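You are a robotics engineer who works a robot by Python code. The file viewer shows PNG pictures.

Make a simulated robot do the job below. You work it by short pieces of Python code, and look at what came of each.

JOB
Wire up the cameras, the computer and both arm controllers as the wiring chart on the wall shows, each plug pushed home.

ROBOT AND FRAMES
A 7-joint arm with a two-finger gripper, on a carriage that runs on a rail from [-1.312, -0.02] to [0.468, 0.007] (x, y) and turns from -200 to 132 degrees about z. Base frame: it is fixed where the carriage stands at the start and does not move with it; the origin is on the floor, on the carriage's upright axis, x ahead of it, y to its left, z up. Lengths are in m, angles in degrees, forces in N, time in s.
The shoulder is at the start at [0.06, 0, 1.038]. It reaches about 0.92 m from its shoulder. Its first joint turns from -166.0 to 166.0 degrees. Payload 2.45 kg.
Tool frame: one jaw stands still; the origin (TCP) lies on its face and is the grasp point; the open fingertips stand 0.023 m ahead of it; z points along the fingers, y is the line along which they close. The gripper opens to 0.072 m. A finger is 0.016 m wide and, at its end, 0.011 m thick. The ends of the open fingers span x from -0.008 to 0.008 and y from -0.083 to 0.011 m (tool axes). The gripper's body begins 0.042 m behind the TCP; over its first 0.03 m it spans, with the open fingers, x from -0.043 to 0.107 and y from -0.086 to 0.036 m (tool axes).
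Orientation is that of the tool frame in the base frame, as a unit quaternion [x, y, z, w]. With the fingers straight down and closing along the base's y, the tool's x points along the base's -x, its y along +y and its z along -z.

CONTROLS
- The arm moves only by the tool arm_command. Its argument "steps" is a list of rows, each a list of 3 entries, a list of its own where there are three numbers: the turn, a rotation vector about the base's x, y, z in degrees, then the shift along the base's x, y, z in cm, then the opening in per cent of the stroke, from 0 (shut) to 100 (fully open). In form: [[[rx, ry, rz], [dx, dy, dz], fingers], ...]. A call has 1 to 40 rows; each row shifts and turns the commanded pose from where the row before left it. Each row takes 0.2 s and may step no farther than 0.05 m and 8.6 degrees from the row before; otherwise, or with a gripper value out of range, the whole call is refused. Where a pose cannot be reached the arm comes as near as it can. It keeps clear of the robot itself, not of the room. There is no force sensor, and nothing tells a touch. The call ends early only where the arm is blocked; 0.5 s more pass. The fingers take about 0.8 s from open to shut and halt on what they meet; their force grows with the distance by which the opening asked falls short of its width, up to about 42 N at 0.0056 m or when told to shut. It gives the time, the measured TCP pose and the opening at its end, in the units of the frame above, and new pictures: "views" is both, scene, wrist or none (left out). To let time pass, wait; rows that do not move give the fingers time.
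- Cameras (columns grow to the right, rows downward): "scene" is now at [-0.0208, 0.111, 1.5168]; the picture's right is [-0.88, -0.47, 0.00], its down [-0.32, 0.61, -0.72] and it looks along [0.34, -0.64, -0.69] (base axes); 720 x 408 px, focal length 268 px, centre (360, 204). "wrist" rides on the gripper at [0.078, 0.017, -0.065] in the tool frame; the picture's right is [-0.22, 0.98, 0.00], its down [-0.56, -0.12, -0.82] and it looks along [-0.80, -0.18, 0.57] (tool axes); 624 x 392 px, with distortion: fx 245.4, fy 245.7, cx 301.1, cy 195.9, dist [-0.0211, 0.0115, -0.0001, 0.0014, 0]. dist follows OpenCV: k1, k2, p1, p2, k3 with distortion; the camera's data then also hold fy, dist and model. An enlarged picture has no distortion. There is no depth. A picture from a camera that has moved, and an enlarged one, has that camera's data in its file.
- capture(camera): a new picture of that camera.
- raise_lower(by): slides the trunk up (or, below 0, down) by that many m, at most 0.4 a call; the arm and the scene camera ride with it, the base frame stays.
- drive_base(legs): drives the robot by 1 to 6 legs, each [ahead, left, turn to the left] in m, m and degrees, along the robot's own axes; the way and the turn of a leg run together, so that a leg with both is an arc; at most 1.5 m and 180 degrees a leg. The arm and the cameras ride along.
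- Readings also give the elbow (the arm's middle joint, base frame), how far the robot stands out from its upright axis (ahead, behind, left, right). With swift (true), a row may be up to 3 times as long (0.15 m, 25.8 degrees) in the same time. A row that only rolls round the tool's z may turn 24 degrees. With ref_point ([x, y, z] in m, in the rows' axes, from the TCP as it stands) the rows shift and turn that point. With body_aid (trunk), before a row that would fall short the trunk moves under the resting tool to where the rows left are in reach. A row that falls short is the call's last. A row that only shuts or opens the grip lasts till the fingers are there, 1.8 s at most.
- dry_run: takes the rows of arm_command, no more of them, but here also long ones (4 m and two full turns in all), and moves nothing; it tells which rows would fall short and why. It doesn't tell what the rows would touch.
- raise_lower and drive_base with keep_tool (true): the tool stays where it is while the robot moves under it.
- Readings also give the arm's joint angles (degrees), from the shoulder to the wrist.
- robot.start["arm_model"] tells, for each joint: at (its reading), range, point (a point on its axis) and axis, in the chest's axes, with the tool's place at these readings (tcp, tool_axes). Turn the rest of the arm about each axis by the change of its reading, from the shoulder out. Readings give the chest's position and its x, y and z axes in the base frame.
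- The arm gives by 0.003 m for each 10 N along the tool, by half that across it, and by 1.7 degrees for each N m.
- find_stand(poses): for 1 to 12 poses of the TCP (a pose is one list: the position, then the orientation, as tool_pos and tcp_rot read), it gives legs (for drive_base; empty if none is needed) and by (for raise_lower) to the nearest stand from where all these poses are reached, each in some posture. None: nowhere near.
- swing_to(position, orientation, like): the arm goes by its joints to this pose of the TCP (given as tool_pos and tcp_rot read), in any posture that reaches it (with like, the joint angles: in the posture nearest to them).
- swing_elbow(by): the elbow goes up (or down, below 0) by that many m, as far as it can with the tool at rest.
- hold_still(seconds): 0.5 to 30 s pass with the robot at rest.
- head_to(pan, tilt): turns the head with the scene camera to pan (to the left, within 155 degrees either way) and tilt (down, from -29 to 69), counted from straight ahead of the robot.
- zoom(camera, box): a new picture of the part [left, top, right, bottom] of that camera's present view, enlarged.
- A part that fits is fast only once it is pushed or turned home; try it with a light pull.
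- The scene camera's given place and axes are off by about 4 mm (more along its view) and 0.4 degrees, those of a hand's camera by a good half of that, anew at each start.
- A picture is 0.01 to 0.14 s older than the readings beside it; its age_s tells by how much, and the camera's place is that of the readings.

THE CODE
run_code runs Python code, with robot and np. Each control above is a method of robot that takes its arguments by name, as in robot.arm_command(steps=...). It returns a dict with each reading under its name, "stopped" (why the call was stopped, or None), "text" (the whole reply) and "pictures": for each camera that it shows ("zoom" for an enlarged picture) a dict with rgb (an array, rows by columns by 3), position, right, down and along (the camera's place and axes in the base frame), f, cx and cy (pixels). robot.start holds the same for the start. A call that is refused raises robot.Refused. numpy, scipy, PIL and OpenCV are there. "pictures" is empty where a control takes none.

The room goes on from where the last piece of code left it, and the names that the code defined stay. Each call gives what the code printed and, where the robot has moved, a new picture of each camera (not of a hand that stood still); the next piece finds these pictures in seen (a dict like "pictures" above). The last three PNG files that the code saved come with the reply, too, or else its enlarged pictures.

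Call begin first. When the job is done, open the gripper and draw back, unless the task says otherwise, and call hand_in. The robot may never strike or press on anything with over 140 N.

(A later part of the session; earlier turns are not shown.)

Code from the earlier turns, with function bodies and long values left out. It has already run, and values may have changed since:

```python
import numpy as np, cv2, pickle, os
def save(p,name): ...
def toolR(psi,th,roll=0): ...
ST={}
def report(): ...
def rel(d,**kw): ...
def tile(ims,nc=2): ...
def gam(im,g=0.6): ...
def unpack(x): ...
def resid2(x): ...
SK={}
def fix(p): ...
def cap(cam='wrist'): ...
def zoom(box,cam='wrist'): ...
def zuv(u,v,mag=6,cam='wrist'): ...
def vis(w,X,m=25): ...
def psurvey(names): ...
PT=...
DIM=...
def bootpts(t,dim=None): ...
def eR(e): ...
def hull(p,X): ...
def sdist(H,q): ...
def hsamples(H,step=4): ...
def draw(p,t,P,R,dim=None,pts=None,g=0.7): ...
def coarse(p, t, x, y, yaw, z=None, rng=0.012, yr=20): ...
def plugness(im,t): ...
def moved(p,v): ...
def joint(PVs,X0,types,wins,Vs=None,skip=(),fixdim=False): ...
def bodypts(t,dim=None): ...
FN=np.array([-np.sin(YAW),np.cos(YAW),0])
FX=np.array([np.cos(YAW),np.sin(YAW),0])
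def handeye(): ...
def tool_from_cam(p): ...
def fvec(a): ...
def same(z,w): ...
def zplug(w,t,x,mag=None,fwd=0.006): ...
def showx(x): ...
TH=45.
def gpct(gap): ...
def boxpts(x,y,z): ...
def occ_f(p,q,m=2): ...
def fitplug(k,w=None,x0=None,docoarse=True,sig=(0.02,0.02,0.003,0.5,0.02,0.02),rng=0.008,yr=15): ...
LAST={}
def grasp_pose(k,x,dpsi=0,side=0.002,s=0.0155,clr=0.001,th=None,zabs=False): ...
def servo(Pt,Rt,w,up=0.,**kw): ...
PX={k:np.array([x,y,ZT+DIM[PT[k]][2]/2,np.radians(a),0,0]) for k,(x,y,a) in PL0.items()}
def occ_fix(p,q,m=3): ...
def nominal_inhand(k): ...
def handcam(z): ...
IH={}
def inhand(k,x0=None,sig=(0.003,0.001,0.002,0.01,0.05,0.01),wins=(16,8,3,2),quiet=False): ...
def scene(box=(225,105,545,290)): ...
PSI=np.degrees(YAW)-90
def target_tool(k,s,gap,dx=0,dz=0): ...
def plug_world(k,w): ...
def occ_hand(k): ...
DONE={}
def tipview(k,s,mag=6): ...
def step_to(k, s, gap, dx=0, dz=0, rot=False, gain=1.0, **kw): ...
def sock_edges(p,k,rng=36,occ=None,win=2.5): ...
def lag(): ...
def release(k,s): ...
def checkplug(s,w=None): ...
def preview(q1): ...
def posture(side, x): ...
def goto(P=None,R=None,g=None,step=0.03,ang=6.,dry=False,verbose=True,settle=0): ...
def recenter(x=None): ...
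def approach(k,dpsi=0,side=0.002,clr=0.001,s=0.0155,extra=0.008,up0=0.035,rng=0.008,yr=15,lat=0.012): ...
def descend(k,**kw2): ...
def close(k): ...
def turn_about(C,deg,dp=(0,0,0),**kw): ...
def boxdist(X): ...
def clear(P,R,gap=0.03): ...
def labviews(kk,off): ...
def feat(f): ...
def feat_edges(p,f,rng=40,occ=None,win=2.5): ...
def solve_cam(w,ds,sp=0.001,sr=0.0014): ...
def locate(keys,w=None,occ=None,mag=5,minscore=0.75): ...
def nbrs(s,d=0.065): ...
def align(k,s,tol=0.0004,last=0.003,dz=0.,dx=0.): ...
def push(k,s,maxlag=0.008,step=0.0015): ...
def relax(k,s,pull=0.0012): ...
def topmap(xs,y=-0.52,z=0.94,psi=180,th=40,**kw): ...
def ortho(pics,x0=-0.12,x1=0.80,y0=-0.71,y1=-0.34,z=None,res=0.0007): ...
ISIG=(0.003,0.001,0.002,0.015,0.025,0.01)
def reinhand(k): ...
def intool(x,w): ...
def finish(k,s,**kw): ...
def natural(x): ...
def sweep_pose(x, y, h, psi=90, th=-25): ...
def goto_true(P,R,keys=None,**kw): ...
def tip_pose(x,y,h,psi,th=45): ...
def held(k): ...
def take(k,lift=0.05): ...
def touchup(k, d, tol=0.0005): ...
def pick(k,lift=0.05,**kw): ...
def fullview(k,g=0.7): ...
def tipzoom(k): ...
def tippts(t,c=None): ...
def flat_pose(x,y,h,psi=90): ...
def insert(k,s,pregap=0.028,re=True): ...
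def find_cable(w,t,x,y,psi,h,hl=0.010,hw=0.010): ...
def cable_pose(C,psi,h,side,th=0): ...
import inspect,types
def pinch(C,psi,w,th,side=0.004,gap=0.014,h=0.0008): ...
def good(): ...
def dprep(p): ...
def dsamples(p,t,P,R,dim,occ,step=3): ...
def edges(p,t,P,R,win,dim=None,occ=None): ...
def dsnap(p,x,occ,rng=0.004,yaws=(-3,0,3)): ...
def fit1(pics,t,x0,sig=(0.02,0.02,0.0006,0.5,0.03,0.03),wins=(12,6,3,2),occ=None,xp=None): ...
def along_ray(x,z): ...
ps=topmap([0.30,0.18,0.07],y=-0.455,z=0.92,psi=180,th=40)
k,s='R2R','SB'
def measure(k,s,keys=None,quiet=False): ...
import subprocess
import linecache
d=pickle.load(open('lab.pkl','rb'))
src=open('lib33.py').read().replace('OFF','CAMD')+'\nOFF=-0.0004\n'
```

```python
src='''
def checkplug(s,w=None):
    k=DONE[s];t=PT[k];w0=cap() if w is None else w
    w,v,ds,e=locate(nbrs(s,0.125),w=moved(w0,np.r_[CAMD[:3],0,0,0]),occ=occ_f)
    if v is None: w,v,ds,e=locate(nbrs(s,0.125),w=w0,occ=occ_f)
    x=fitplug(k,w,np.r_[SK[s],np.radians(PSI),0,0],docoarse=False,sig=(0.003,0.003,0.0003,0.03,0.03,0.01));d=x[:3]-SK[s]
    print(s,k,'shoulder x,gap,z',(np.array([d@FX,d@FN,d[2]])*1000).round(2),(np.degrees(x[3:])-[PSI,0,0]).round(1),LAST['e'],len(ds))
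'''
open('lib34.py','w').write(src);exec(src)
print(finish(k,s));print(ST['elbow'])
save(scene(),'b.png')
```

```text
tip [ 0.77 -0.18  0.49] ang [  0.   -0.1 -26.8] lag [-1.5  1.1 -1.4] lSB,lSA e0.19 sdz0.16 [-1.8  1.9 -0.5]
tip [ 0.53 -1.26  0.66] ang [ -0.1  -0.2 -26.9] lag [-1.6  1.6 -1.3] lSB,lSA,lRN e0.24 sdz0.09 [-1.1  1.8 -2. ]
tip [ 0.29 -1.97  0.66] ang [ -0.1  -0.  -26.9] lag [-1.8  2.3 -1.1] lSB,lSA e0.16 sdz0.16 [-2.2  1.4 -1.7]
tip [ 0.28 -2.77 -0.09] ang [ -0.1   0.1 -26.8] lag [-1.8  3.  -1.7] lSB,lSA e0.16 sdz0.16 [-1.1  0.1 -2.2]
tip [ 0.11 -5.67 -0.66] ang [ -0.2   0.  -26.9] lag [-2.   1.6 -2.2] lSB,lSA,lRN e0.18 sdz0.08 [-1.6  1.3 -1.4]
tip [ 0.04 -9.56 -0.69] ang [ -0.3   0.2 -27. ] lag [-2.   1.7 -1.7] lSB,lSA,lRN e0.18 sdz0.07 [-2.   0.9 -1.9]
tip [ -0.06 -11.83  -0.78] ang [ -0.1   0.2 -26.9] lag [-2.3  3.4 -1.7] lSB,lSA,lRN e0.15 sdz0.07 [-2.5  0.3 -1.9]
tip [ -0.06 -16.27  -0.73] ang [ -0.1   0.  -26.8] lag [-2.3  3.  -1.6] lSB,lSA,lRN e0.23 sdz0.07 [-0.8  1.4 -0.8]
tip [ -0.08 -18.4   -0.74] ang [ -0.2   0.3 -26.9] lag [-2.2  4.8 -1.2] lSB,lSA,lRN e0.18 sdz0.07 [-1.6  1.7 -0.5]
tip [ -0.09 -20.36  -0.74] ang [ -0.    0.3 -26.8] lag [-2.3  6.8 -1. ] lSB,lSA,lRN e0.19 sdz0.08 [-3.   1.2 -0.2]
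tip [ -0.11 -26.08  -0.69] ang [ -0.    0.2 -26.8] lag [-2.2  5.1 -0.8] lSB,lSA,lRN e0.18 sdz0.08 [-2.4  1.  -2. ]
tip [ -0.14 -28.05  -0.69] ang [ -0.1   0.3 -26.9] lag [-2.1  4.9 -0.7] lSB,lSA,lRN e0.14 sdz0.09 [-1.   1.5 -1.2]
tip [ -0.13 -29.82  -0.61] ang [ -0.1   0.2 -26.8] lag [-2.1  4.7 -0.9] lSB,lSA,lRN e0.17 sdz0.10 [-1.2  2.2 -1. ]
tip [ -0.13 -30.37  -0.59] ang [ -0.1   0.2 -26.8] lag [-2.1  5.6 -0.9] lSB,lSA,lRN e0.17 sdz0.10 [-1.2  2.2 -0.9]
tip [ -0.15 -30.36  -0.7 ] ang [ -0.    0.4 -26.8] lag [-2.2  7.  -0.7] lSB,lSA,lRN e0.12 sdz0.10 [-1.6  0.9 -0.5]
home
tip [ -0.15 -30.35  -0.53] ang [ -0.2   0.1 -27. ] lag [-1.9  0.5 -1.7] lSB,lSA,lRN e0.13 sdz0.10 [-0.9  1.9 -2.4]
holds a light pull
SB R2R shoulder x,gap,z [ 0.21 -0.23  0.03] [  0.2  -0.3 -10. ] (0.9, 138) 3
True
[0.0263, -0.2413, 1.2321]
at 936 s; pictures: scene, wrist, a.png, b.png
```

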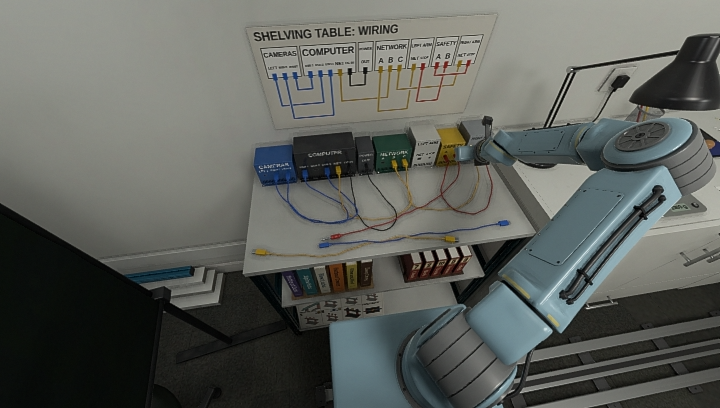

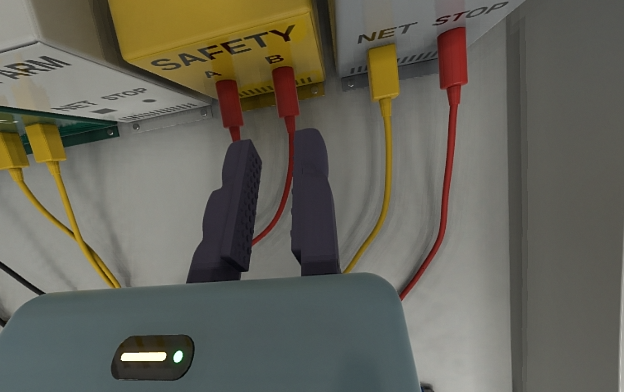

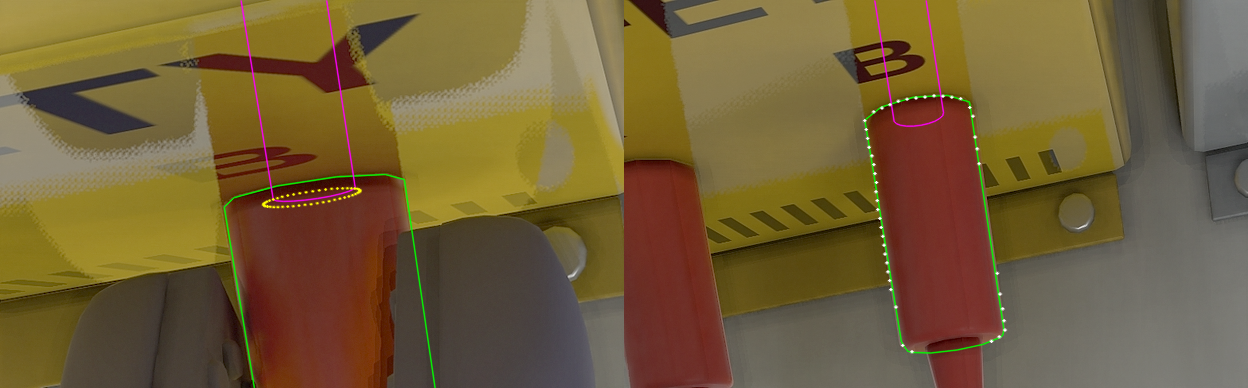

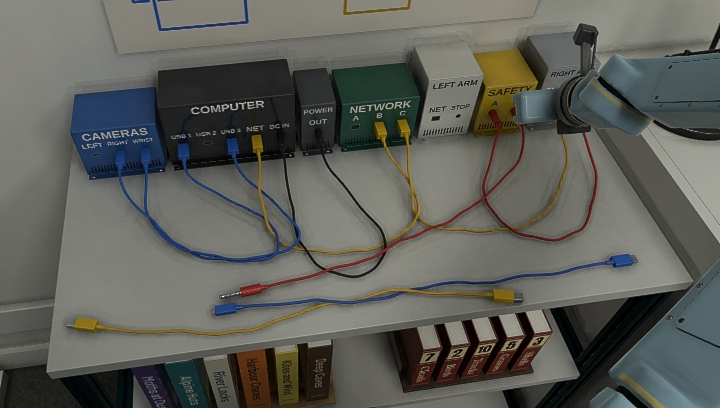

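```python
CAMD[:]=0;CAMD[:3]=[-0.002,0.0007,-0.001]
goto([0.16,-0.55,0.97],verbose=False);goto([0.28,-0.48,1.03],verbose=False);recenter()
natural(0.35)
posture('L',0.45)
ps=topmap([0.60,0.50,0.42],y=-0.47,z=0.90,psi=0,th=40)
save(ortho(ps,x0=0.33,x1=0.70,y0=-0.53,y1=-0.34,res=0.0003),'a.png');save(gam(ps[1],0.7),'b.png');report()
```

```text
at [ 0.1203 -0.5761  0.9494] err [-1.   0.7  0.1] [ 0.12 -0.16 -0.1 ] q [72.0, 55.9, 64.5, 117.4, -129.2, 27.6, -112.1] gap 0.0188
Traceback (most recent call last):
  File "code151", line 2, in <module>
    goto([0.16,-0.55,0.97],verbose=False);goto([0.28,-0.48,1.03],verbose=False);recenter()
    ~~~~^^^^^^^^^^^^^^^^^^^^^^^^^^^^^^^^^
RuntimeError: elbow toward the lamp [0.0134, -0.1924, 1.251]
at 937 s; pictures: scene, wrist
```

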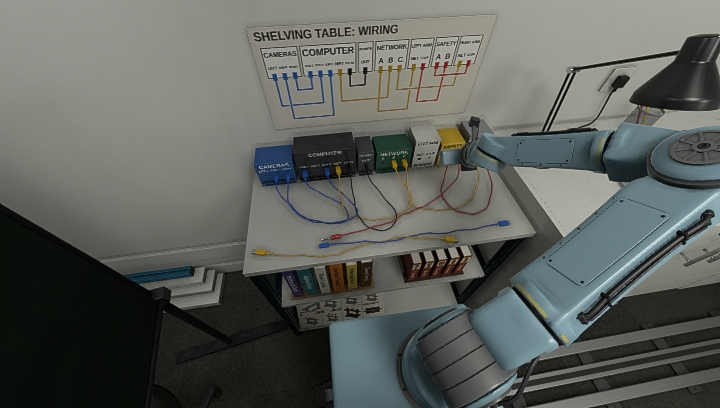

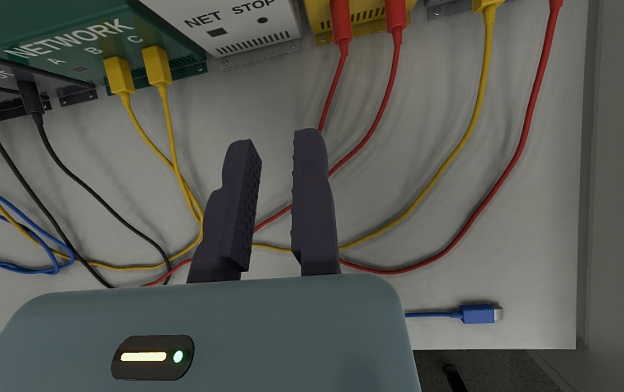

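```python
recenter()
goto([0.28,-0.48,1.03],verbose=True);recenter()
natural(0.35)
posture('L',0.45)
ps=topmap([0.60,0.50,0.42],y=-0.47,z=0.90,psi=0,th=40)
save(ortho(ps,x0=0.33,x1=0.70,y0=-0.53,y1=-0.34,res=0.0003),'a.png');save(gam(ps[1],0.7),'b.png');report()
```

```text
elbow [0.0768, -0.2196, 1.3056] [61.8, 44.5, 46.1, 117.3, -158.7, 13.7, -67.0]
at [ 0.2804 -0.4812  1.0284] err [ 0.4 -1.2 -1.6] [ 0.12 -0.16 -0.1 ] q [69.0, 28.3, 72.6, 140.7, -139.7, 29.8, -72.0] gap 0.0188
elbow [0.2197, -0.158, 1.4126] [57.8, 18.7, 55.4, 140.6, -161.2, 20.8, -42.7]
swing [ -3.  14.   0. 121. -11.  41.  -7.] [ 0.1979 -0.5669  1.0149] [ 0.4364 -0.1004  1.4416]
at [ 0.3495 -0.4818  1.0399] err [-0.5 -1.8 -0.1] [0.02 0.26 0.22] q [-0.4, 14.4, 2.7, 120.6, -12.6, 40.5, -6.2] gap 0.0188
swing [  4.  17.   7. 119.  28.  60.  46.] [ 0.3266 -0.4965  1.0265] [ 0.5361 -0.1302  1.4372]
at [ 0.4496 -0.4597  1.0607] err [-0.4  0.3  0.7] [-0.07  0.2  -0.14] q [3.2, 16.7, 6.4, 119.3, 27.9, 60.4, 45.9] gap 0.0188
at [ 0.4189 -0.4722  0.8996] err [-1.1 -2.2 -0.4] [-0.15  0.01  0.07] q [13.2, 38.5, 11.9, 123.8, 48.6, 44.5, 19.6] gap 0.0283
at 955 s; pictures: scene, wrist, a.png, b.png
```

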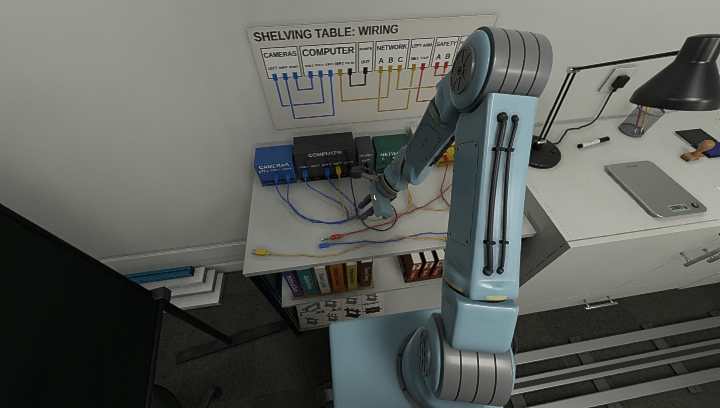

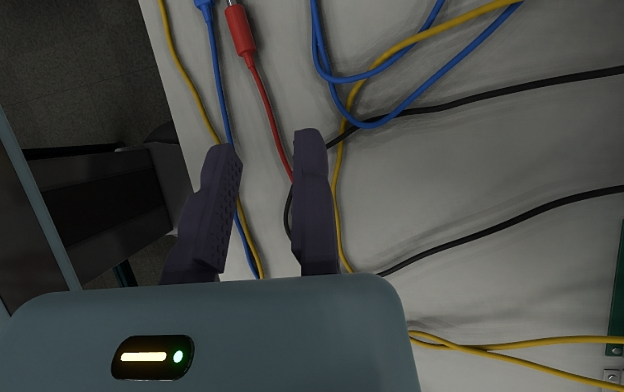

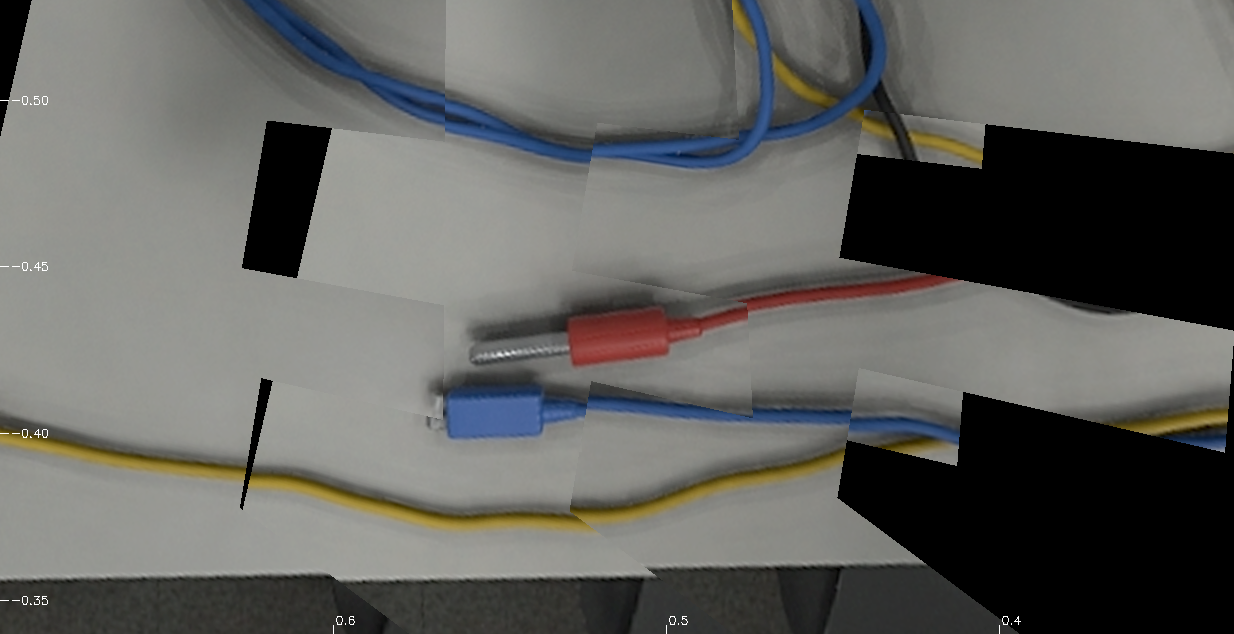

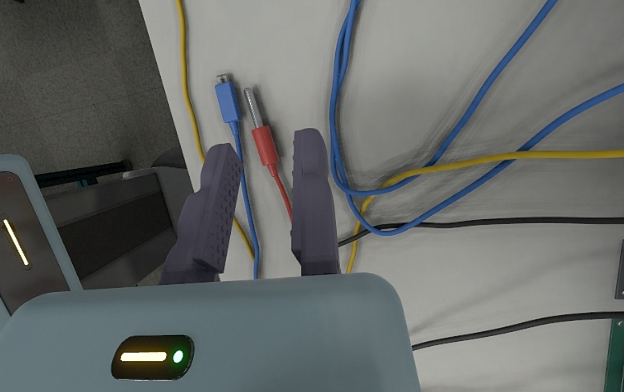

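```python
k='R2L';PX[k]=np.array([0.528,-0.428,0.8074,np.radians(8),0,0])
pick(k,lift=0.02,clr=0.001,side=0.005,extra=0.001)
report()
```

```text
at [ 0.4951 -0.4566  0.8596] err [-3.  -0.2  1.6] [-0.16 -0.02 -0.12] q [9.8, 46.9, 19.1, 122.7, 55.0, 40.0, 13.3] gap 0.0315
[ 0.5264 -0.4297  0.809 ] [7.4 0.4 0.6] (0.1, 133)
[ 0.5267 -0.4302  0.8081] [ 7.  -0.1  0.3] (0.11, 166)
{'body': 194, 'flange': 184, 'wrist': 154, 'cam': 201, 'fing': 226}
left to go (fwd,left,up) mm [-0.5 -0.7  0.7] [ 0.5267 -0.4304  0.8087] [ 7.3 -0.1  1. ] (0.19, 123) tcp z 0.8237 0.8228
left [-0.6 -0.7  0.5]
gap 0.0126
before grip [ 24.99  11.31 -15.08]
in hand [ 24.33   7.39 -15.11] [-0.29 -0.21  3.59] (0.24, 85)
in hand [ 24.34   7.44 -15.15] [-0.01 -0.3   2.83] (0.23, 86)
in hand [ 24.37   7.43 -15.57] [-0.82  0.05  7.41] (0.36, 93)
at [ 0.5044 -0.4448  0.8428] err [-0.2  0.1 -0.3] [-0.26  0.03 -0.02] q [10.3, 49.1, 21.1, 124.6, 61.8, 35.8, 8.7] gap 0.0126
at 963 s; pictures: scene, wrist, a.png
```

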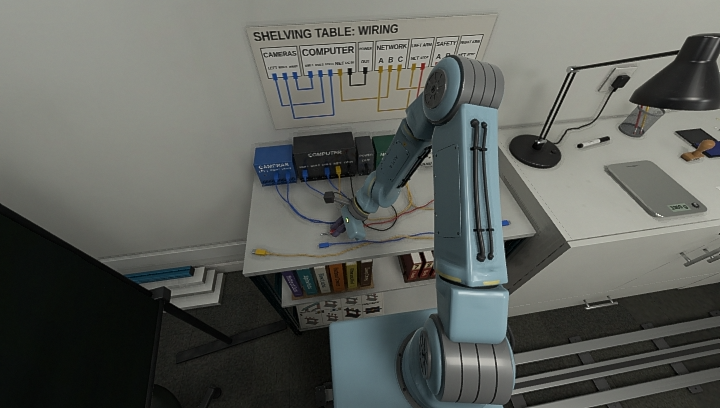

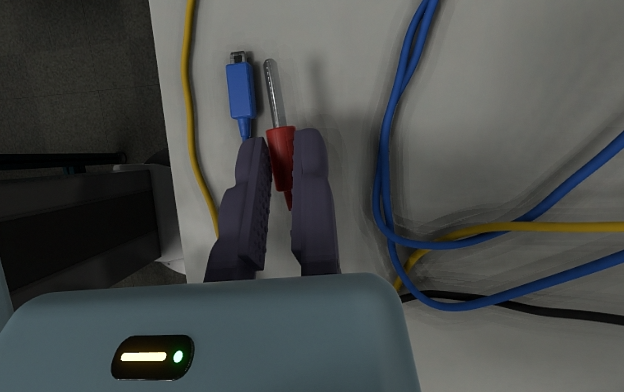

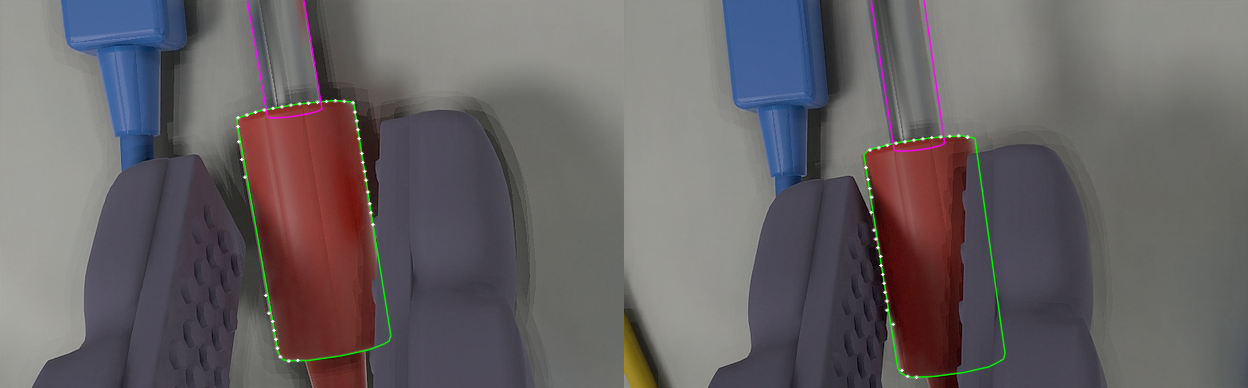

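```python
k,s='R2L','LS'
print(clear(*target_tool(k,s,-0.03),gap=0.014))
goto([0.48,-0.46,0.93],step=0.012,verbose=False);held(k)
goto([0.32,-0.55,1.0],toolR(-40,45),step=0.015,ang=5,verbose=True);held(k)
Pt,Rt=target_tool(k,s,0.03,dz=0.09);goto(Pt,Rt,step=0.015,ang=5,settle=1);held(k);print(ST['elbow'])
x=inhand(k,IH[k],sig=ISIG,wins=(6,3,2.5,2));LAST['ihs'].append(x)
Pt,Rt=target_tool(k,s,0.028,dz=0.004);goto(Pt,Rt,step=0.015,settle=1);held(k)
x=inhand(k,IH[k],sig=ISIG,wins=(6,3,2.5,2));LAST['ihs'].append(x)
o=measure(k,s)
save(LAST['im'],'a.png');save(scene(),'b.png')
```

```text
{'body': 37, 'flange': 46, 'wrist': 85, 'cam': 13, 'fing': 2}
at [ 0.3198 -0.5502  1.    ] err [-0.2 -0.2  0. ] [0.12 0.18 0.14] q [20.2, 27.5, 6.9, 119.8, 64.5, 43.9, 38.5] gap 0.0126
at [ 0.1388 -0.6075  0.9509] err [-0.6 -0.7 -0.2] [ 0.33  0.14 -0.42] q [19.7, 36.7, -6.6, 113.1, 111.3, 28.3, 35.2] gap 0.0126
[0.2357, -0.3092, 1.3421]
in hand [ 24.36   7.49 -15.34] [-0.38 -0.2   6.68] (0.27, 90)
at [ 0.1388 -0.6104  0.8652] err [-0.7 -1.6  0.3] [-0.09  0.08  0.3 ] q [16.2, 47.7, -11.1, 112.8, 123.0, 38.5, 19.4] gap 0.0126
in hand [ 24.39   7.6  -15.34] [ 0.25 -0.6   1.66] (0.27, 93)
tip [-2.78 28.51  4.58] ang [ 0.9 -0.5  1.6] lag [-3.5  0.5  0.2] sLN e0.19 sdz0.55 [-2.2  0.  -1.1]
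at 975 s; pictures: scene, wrist, a.png, b.png
```

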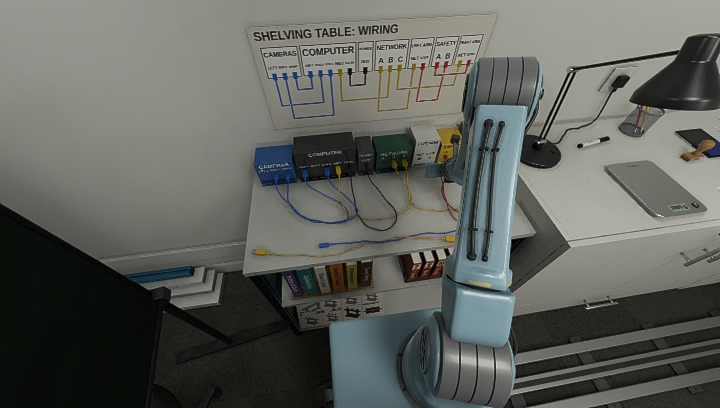

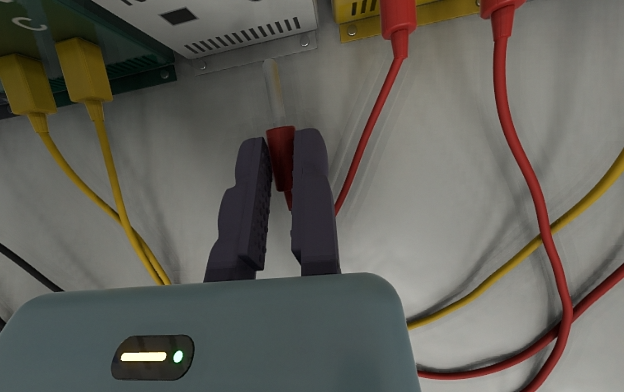

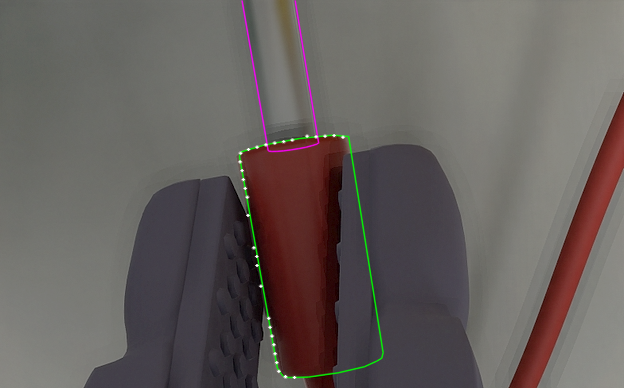

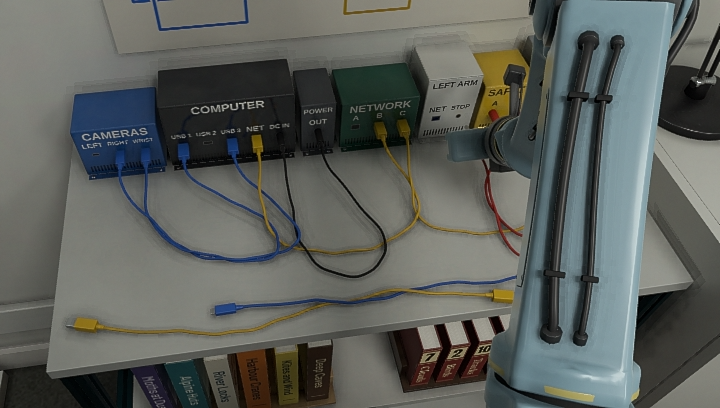

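```python
x=np.mean(LAST['ihs'],0);x=along_ray(x,-0.0149);x[3]=np.radians(-0.3);x[4]=np.radians(-0.2);IH[k]=x;print(x*1000)
print(insert(k,s,re=False));print(ST['elbow'])
save(scene(),'b.png')
```

```text
[ 24.3085   7.3824 -14.9     -5.236   -3.4907  84.405 ]
at [ 0.1397 -0.6107  0.8644] err [ 0.  -1.8 -0.1] [-0.02 -0.03 -0.1 ] q [15.9, 47.8, -11.4, 112.9, 123.8, 38.5, 19.3] gap 0.0126
tip [-3.18 28.17  3.21] ang [-0.1 -0.   4.8] lag [-3.1  0.1 -0.8] sLN e0.11 sdz0.54 [-2.1  0.5 -1.4]
tip [-0.11 20.02 -0.27] ang [-0.2  0.1  4.8] lag [-3.   0.2 -0.9] sLS,sLN,lLN e0.24 sdz0.16 [-1.2  1.2 -2.1]
tip [ 0.14  8.51 -0.18] ang [0.3 0.1 4.8] lag [-3.1  0.6 -1. ] sLS,lLS,sLN,lLN e0.25 sdz0.14 [-1.7  1.3 -0.8]
tip [0.05 3.68 0.21] ang [0.4 0.1 4.8] lag [-3.1  0.3 -0.8] sLS,lLS,sLN,lLN e0.25 sdz0.14 [-1.5  2.4 -1.2]
tip [0.66 0.5  0.08] ang [0.3 0.  4.8] lag [-2.4  0.5 -0.9] lLS,sLN,lLN e0.34 sdz0.16 [-1.8  0.9 -2.1]
tip [ 0.72 -0.52 -0.12] ang [0.4 0.1 4.9] lag [-2.5  1.  -1.1] lLS,sLN,lLN e0.22 sdz0.16 [-0.7  0.4 -0.9]
tip [ 0.26 -2.34 -0.19] ang [0.3 0.2 4.8] lag [-2.9  0.6 -1. ] lLS,sLN,lLN,lSA e0.18 sdz0.06 [-1.6  0.6 -2.2]
tip [-0.17 -3.23  0.07] ang [0.3 0.  4.8] lag [-3.4  1.3 -0.7] lLS,sLN,lLN,lSA e0.25 sdz0.06 [-1.4  0.7 -1.9]
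tip [-0.36 -7.36  0.16] ang [0.2 0.  4.8] lag [-3.4  1.2 -0.6] lLS,sLN,lLN,lSA e0.25 sdz0.06 [-1.6  0.8 -0.3]
tip [ -0.55 -10.86   0.25] ang [0.2 0.1 4.8] lag [-3.4  1.6 -0.4] lLS,sLN,lLN,lSA e0.19 sdz0.06 [-1.6  1.2 -1.1]
tip [ -0.52 -15.05   0.31] ang [0.3 0.1 4.8] lag [-3.3  1.4 -0.4] lLS,sLN,lLN,lSA e0.29 sdz0.06 [-2.6  0.9 -0.9]
tip [ -0.54 -17.72   0.29] ang [0.3 0.2 4.8] lag [-3.2  2.8 -0.4] lLS,sLN,lLN,lSA e0.27 sdz0.06 [-2.2  0.2 -2. ]
tip [ -0.53 -19.78   0.26] ang [0.4 0.2 4.8] lag [-3.4  4.7 -0.3] lLS,sLN,lLN,lSA e0.27 sdz0.06 [-1.9  1.7 -2.3]
tip [ -0.47 -23.53   0.21] ang [0.5 0.3 4.9] lag [-3.2  4.9 -0.1] lLS,sLN,lLN,lSA e0.22 sdz0.07 [-1.4  1.8 -1.9]
tip [ -0.43 -25.91   0.22] ang [0.4 0.2 4.9] lag [-3.1  5.3 -0. ] lLS,sLN,lLN,lSA e0.26 sdz0.07 [-0.9  0.9 -0.8]
tip [ -0.41 -28.09   0.25] ang [0.4 0.2 4.8] lag [-3.1  4.9  0.1] lLS,sLN,lLN,lSA e0.30 sdz0.08 [-2.1  0.9  0.4]
tip [ -0.37 -29.71   0.22] ang [0.4 0.3 4.9] lag [-3.1  4.8  0.2] lLS,sLN,lLN,lSA e0.22 sdz0.09 [-0.8  1.7 -2.1]
tip [ -0.36 -30.32   0.12] ang [0.4 0.4 4.8] lag [-3.1  5.6  0.2] lLS,sLN,lLN,lSA e0.22 sdz0.09 [-1.5  1.7 -1.4]
tip [ -0.32 -30.33   0.11] ang [0.4 0.4 4.8] lag [-3.2  7.1  0.3] lLS,sLN,lLN,lSA e0.19 sdz0.08 [-0.9  1.5 -1.4]
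home
tip [ -0.33 -30.34   0.21] ang [ 0.1 -0.   4.8] lag [-2.8 -0.8 -1.1] lLS,sLN,lLN,lSA e0.24 sdz0.08 [-3.2  1.1 -0.9]
holds a light pull
LS R2L shoulder x,gap,z [ 0.18 -0.28 -0.07] [-0.3 -0.2  8.1] (0.19, 180) 4
True
[0.2346, -0.3458, 1.3089]
at 991 s; pictures: scene, wrist, a.png, b.png
```

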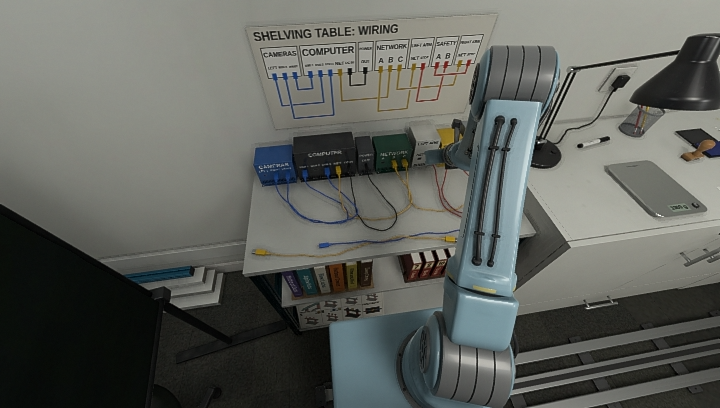

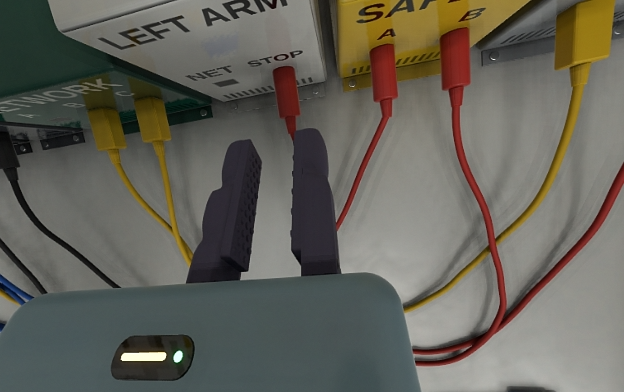

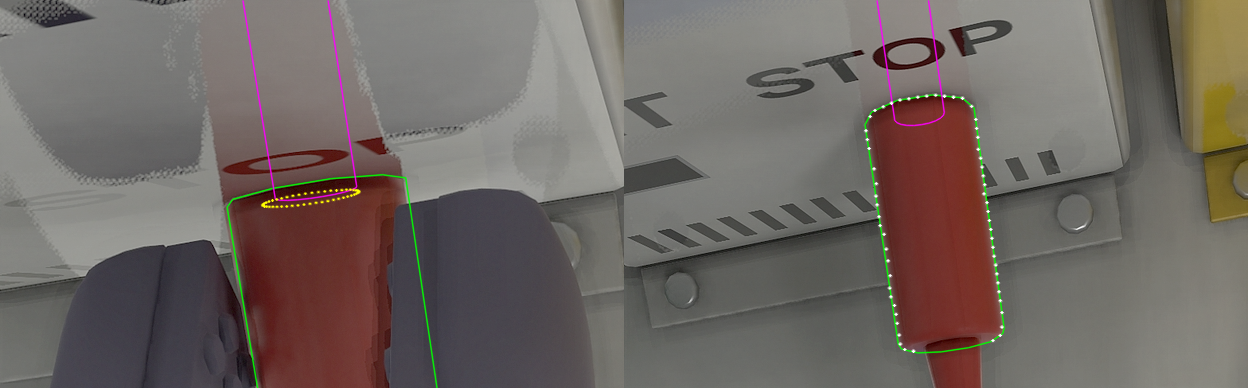

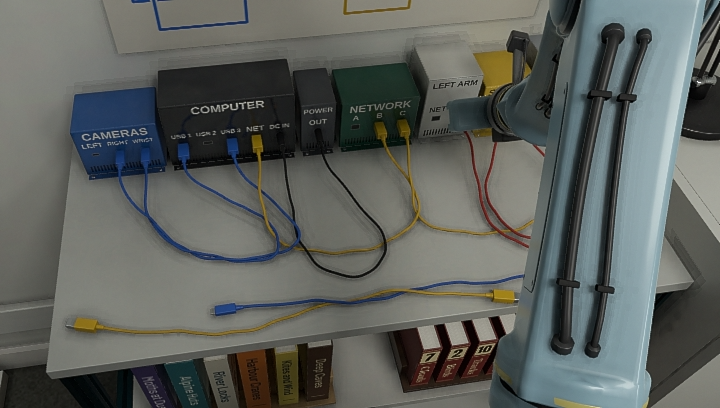

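```python
goto([0.18,-0.55,0.98],verbose=False);goto([0.25,-0.48,1.03],toolR(-60,40),verbose=False)
natural(0.27);posture('R',0.25)
k='Y3R';PX[k]=np.array([0.16,-0.3735,0.8064,np.radians(166),0,0])
Pg,Rg=grasp_pose(k,PX[k]);goto(Pg+[0,0.012,0.09],Rg,g=45,step=0.04,ang=8,verbose=True)
save(gam(cap(),0.7),'b.png')
x=approach(k,side=0.0015,clr=0.0004,s=0.015,extra=0.006,rng=0.012);save(LAST['im'],'a.png');report()
```

```text
swing [  9.  15.  -1. 120.  -8.  41. -22.] [ 0.1692 -0.5154  0.9996] [ 0.3789 -0.1269  1.4378]
at [ 0.2694 -0.4803  1.0392] err [-0.6 -0.3 -0.8] [-0.14 -0.06  0.25] q [10.2, 15.0, 1.4, 119.8, -8.3, 41.1, -21.8] gap 0.0183
at [ 0.2513 -0.4622  1.059 ] err [ 1.3 -2.2 -1. ] [ 0.22  0.17 -0.07] q [-0.7, 17.0, 3.2, 118.9, -62.8, 66.0, -74.8] gap 0.0183
at [ 0.1873 -0.3597  0.9118] err [-0.3 -1.1 -1.2] [0.06 0.12 0.31] q [-2.0, 33.4, -6.5, 138.8, -84.2, 50.8, -25.8] gap 0.0326
at [ 0.1957 -0.3601  0.8567] err [-2.   1.2 -0.7] [-0.06  0.02  0.34] q [-3.5, 43.0, -6.3, 138.1, -90.1, 47.3, -12.3] gap 0.0346
[ 0.1614 -0.3741  0.8082] [166.1  -0.2   0.2] (0.11, 195)
[ 0.1625 -0.3757  0.8086] [166.1  -0.2   0.1] (0.13, 117)
at [ 0.19   -0.3705  0.8404] err [-0.5 -0.8  0.3] [ 0.02 -0.04 -0.14] q [-2.7, 45.9, -6.7, 135.8, -90.8, 46.5, -11.2] gap 0.0224
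at 1003 s; pictures: scene, wrist, b.png, a.png
```

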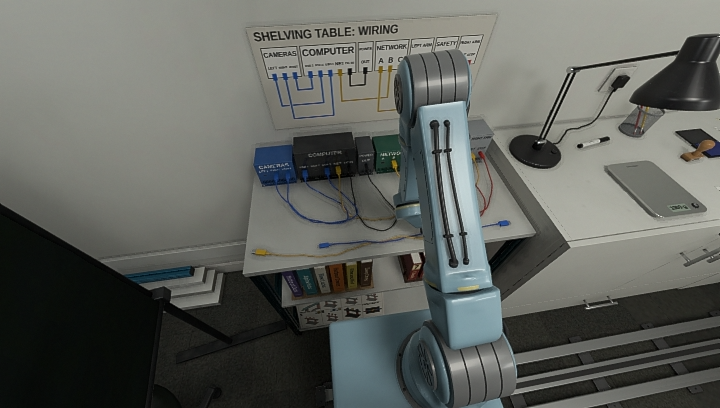

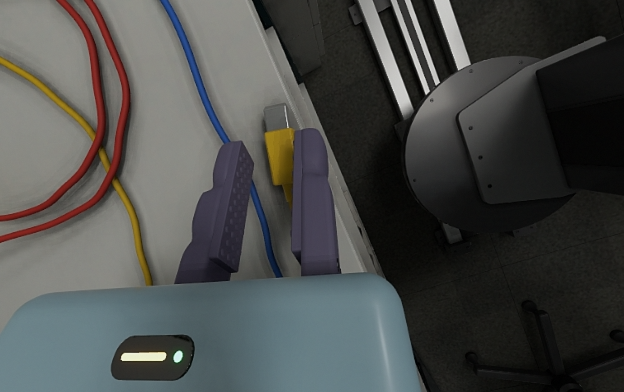

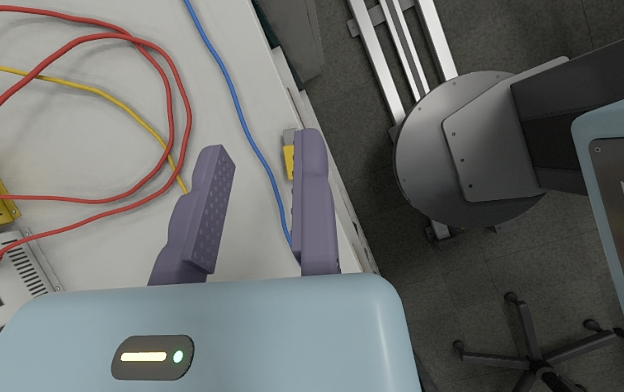

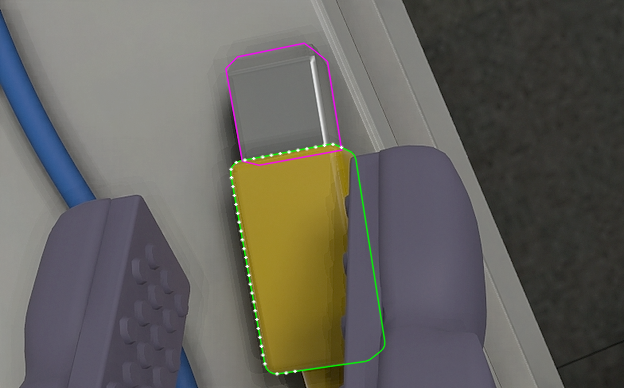

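```python
d=descend(k);touchup(k,d);a0=LAST['im'];t=PT[k]
z0=toolR(0,TH)@intool(PX[k],LAST['w'])[0];close(k);held(k)
x0=np.array([z0[0],DIM[t][1]/2+0.0005,z0[2],np.radians(-0.3),0,0]);print(z0*1000)
xa=inhand(k,x0,sig=ISIG,wins=(24,12,6,3,2.5,2))
rel([0,-0.004,0.002],step=0.002,verbose=False);held(k)
rel([0,-0.010,0.004],step=0.004,verbose=False,settle=1);held(k)
rel([0,-0.012,0.008],step=0.005,verbose=False,settle=1);held(k)
rel([0,-0.025,0.008],step=0.006,verbose=True,settle=4);held(k)
xb=inhand(k,xa,sig=ISIG,wins=(6,3,2.5,2));LAST['ihs']=[xa,xb];good()
save(tile([a0,LAST['im']]),'a.png')
```

```text
left to go (fwd,left,up) mm [ 0.6  0.9 -1.6] [ 0.1611 -0.3749  0.8076] [166.5  -0.2   0.2] (0.13, 129) tcp z 0.8252 0.8247
left [ 0.4  0.1 -1.4]
left [-0.   0.1 -1. ]
gap 0.0137
[ 25.6802   8.8756 -17.0478]
in hand [ 25.86   8.12 -16.94] [-0.24  0.17  0.08] (0.24, 120)
at [ 0.1879 -0.425   0.8422] err [ 0.1 -0.2 -0.8] [-0.07 -0.11  0.1 ] q [-1.5, 46.8, -5.4, 125.9, -83.1, 50.0, -25.4] gap 0.0137
in hand [ 25.98   8.09 -18.67] [-0.26  0.49  0.15] (0.23, 117)
at 1013 s; pictures: scene, wrist, a.png
```

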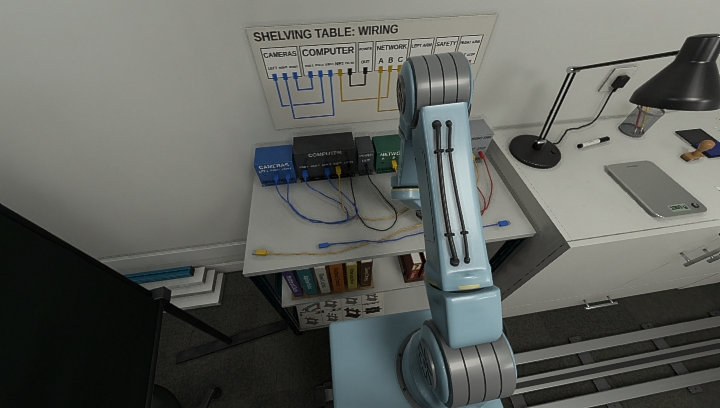

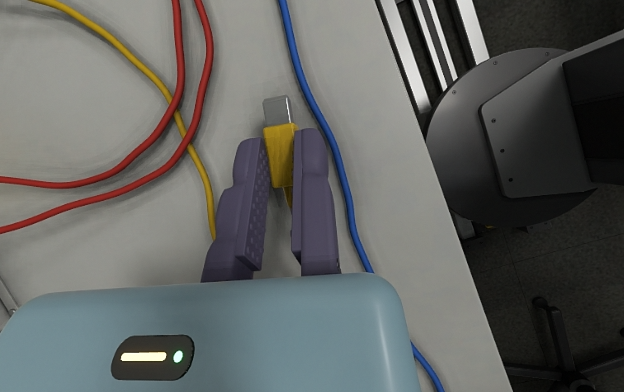

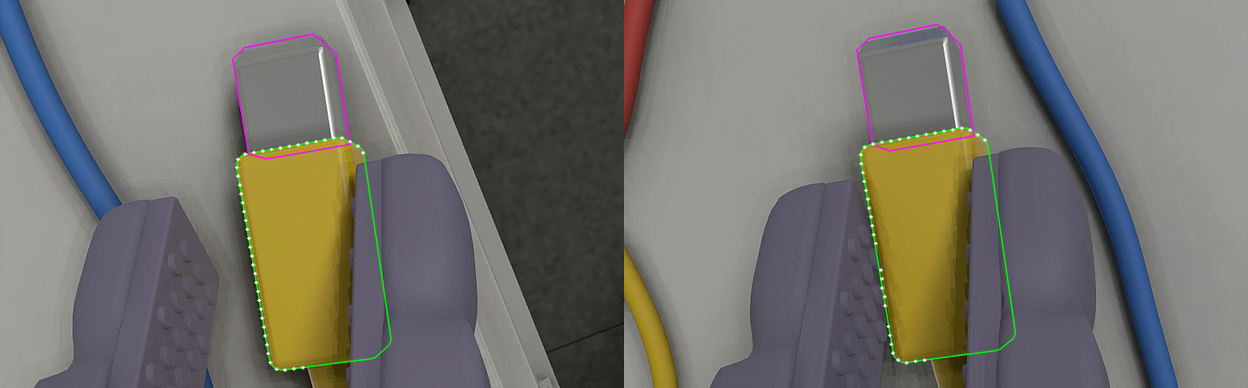

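```python
k,s='Y3R','NA'
LAST['ihs']=[xb.copy(),xb.copy()]
print(clear(*target_tool(k,s,-0.013),gap=0.015))
goto([0.215,-0.50,0.885],toolR(200,45),step=0.01,ang=5,verbose=False);held(k)
goto([0.28,-0.585,0.895],toolR(245,45),step=0.01,ang=5,verbose=True);held(k)
Pt,Rt=target_tool(k,s,0.035,dz=0.025);goto(Pt,Rt,step=0.01,ang=5,settle=1);held(k)
save(scene(),'c.png')
print(insert(k,s))
save(scene(),'b.png')
```

```text
{'body': 39, 'flange': 52, 'wrist': 93, 'cam': 30, 'fing': 4}
at [ 0.2801 -0.585   0.894 ] err [ 0.1 -0.  -1. ] [-0.02  0.08  0.22] q [-0.9, 39.9, -0.7, 124.6, -154.6, 36.3, -21.5] gap 0.0137
at [ 0.3109 -0.6143  0.8893] err [-0.2  0.4  0.3] [-0.28 -0.05  0.06] q [29.7, 48.0, 35.1, 121.2, -164.8, 38.5, -53.8] gap 0.0137
at [ 0.3105 -0.6217  0.8661] err [-0.7 -0.  -1.9] [-0.28 -0.05  0.06] q [31.2, 52.3, 37.4, 119.5, -164.7, 41.1, -58.3] gap 0.0137
at [ 0.3099 -0.6207  0.866 ] err [-1.3  1.  -2. ] [-0.28 -0.05  0.06] q [37.9, 57.5, 47.3, 119.5, -159.6, 46.5, -72.7] gap 0.0137
in hand [ 26.     8.09 -19.  ] [-0.5   0.72  0.15] (0.21, 115)
use [ 25.99   8.09 -18.84] [-0.38  0.61  0.15]
tip [-4.17 29.4   2.33] ang [ 0.  -0.2  0.1] lag [-4.3  1.4 -1.7] sNA,lNA,lPO e0.33 sdz0.16 [-1.8  0.9 -0.9]
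tip [ 1.64 20.51 -0.36] ang [-0.1  0.4  0.2] lag [-2.6  1.8 -1.8] sNA,lNA,lPO e0.25 sdz0.14 [-1.1 -0.6 -1.6]
tip [-0.33  8.37  0.13] ang [-0.1 -0.  -0. ] lag [-2.9  2.2 -1.7] sNA,lNA,lNB,lPO e0.19 sdz0.09 [-1.7 -0.3 -1. ]
tip [-0.89  4.32  0.2 ] ang [-0.1 -0.1 -0. ] lag [-3.8  2.5 -1.5] sNA,lNA,lNB,lPO e0.23 sdz0.09 [-1.5  0.7 -0.2]
tip [0.3  2.1  0.25] ang [-0.1 -0.1  0.1] lag [-3.2  1.7 -1.3] lNA,lNB,lPO e0.18 sdz0.09 [-2.1  1.1 -1.1]
tip [0.05 1.   0.24] ang [-0.1 -0.2  0.1] lag [-3.4  2.4 -1.3] lNA,lNB,lPO e0.15 sdz0.09 [-1.   1.4 -0.9]
tip [ 0.72 -1.13  0.11] ang [-0.1 -0.2 -0. ] lag [-2.7  1.7 -1.4] lNA,lNB,lPO e0.15 sdz0.09 [-1.2  0.9 -1.2]
tip [ 0.43 -2.24  0.16] ang [-0.1 -0.1  0. ] lag [-3.   2.1 -1.3] lNA,lNB,lPO e0.14 sdz0.09 [-0.8  0.5 -1.1]
tip [ 0.45 -2.75  0.19] ang [-0.2  0.1 -0. ] lag [-3.   3.  -1.1] lNA,lNB,lPO e0.15 sdz0.09 [-0.9  1.1 -1.3]
tip [ 0.21 -3.89  0.18] ang [-0.2  0.  -0.1] lag [-3.4  3.4 -1.1] lNA,lNB,lPO e0.17 sdz0.09 [-0.8  0.9 -1.9]
tip [ 0.41 -7.04 -0.44] ang [-0.6  0.1  0.2] lag [-2.9  4.1 -1.7] lNB,lPO e0.90 sdz0.14 [-2.2 -0.9 -1.4]
tip [ 0.22 -8.49  0.04] ang [-0.2  0.2  0.1] lag [-3.5  5.1 -0.7] lNB,lPO e0.11 sdz0.12 [-1.9  0.7 -1.5]
tip [ 0.21 -9.19  0.15] ang [-0.1  0.4 -0.1] lag [-3.5  6.3 -0.4] lNB,lPO e0.12 sdz0.12 [-1.8  1.3 -1.9]
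tip [  0.2  -11.73   0.07] ang [-0.2  0.4 -0.2] lag [-3.3  5.5 -0.5] lNB,lPO e0.12 sdz0.13 [-2.3  1.2 -0.7]
tip [  0.22 -13.4    0.08] ang [-0.2  0.2 -0.2] lag [-3.3  5.4 -0.6] lNB,lPO e0.12 sdz0.13 [-1.6  0.7 -0.3]
tip [  0.22 -13.5   -0.01] ang [-0.2  0.3 -0.2] lag [-3.3  6.7 -0.7] lNB,lPO e0.17 sdz0.13 [-2.1  1.3 -0.9]
home
tip [  0.22 -13.47   0.02] ang [-0.2 -0.2 -0.1] lag [-3.2  0.6 -1.6] lNB,lPO e0.12 sdz0.13 [-2.7  0.1 -0.8]
holds a light pull
NA Y3R shoulder x,gap,z [ 0.25 -0.32  0.07] [-0.2  0.3 -0.4] (0.18, 188) 3
True
at 1036 s; pictures: scene, wrist, c.png, a.png, b.png
```

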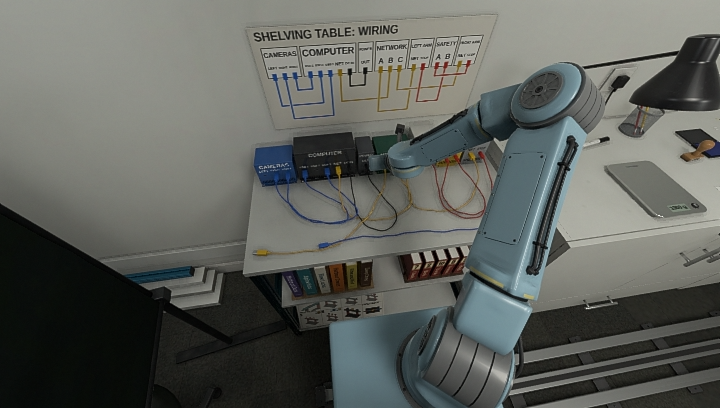

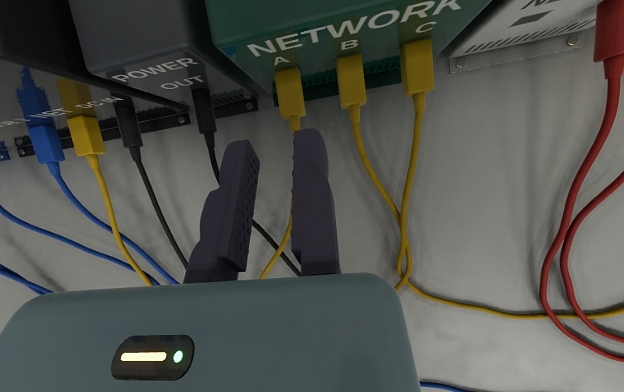

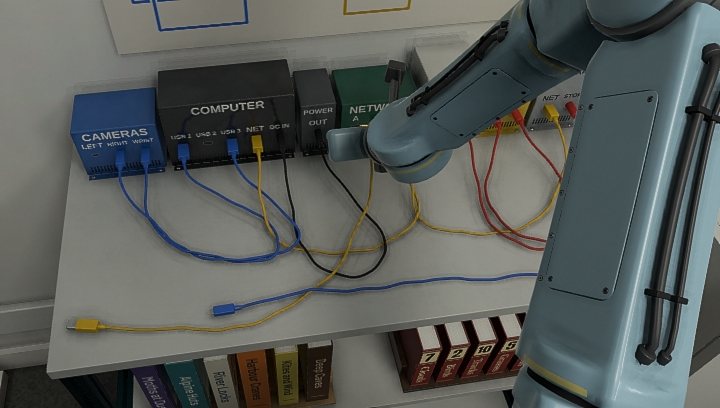

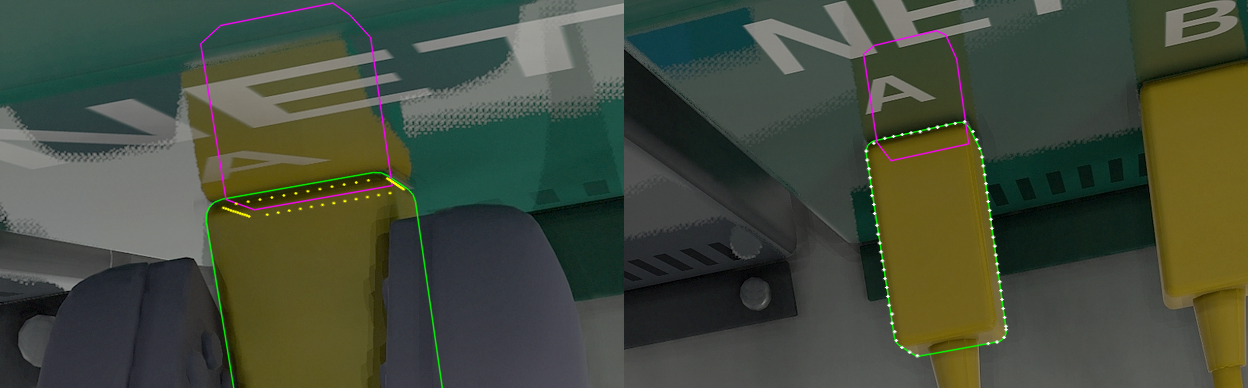

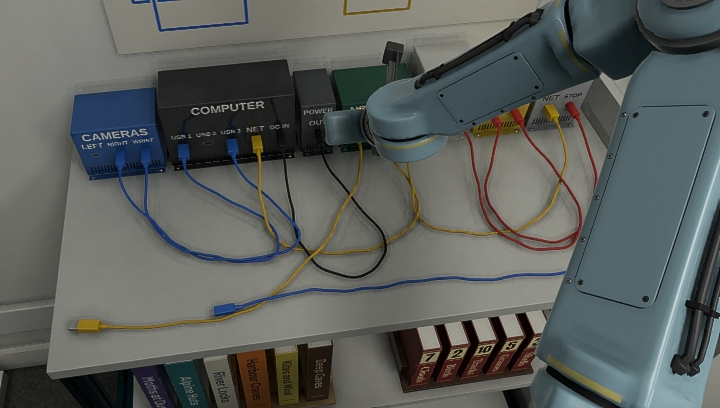

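```python
goto([0.32,-0.55,0.98],verbose=False);recenter();goto([0.36,-0.48,1.03],verbose=False);recenter()
natural(0.40)
posture('L',0.5)
ps=topmap([0.66,0.56,0.49],y=-0.445,z=0.89,psi=0,th=40)
save(ortho(ps,x0=0.42,x1=0.79,y0=-0.50,y1=-0.34,res=0.0003),'a.png');save(gam(ps[1],0.7),'b.png');report()
```

```text
elbow [0.2192, -0.2585, 1.3736] [35.3, 30.8, 41.4, 132.3, -156.4, 32.1, -51.3]
elbow [0.2951, -0.1728, 1.4261] [28.3, 13.1, 37.4, 141.8, -155.4, 24.8, -36.3]
swing [ -9.  15.   1. 120. -14.  41.   2.] [ 0.2555 -0.5661  1.0159] [ 0.486  -0.1032  1.4416]
at [ 0.4011 -0.4806  1.04  ] err [ 1.1 -0.6  0. ] [-0.06 -0.02 -0.24] q [-8.6, 15.0, 1.4, 119.6, -14.0, 41.4, 1.8] gap 0.0195
swing [ -2.  17.   9. 118.  31.  56.  53.] [ 0.3425 -0.4964  1.0262] [ 0.5859 -0.1421  1.4334]
at [ 0.499  -0.4606  1.06  ] err [-1.  -0.6  0. ] [ 0.33 -0.02  0.1 ] q [-3.4, 17.4, 6.7, 118.3, 30.6, 56.7, 51.9] gap 0.0195
at [ 0.4916 -0.4443  0.8883] err [ 1.6  0.7 -1.7] [-0.04  0.12  0.11] q [9.6, 39.7, 19.9, 128.5, 63.6, 33.2, 17.9] gap 0.0283
at 1053 s; pictures: scene, wrist, a.png, b.png
```

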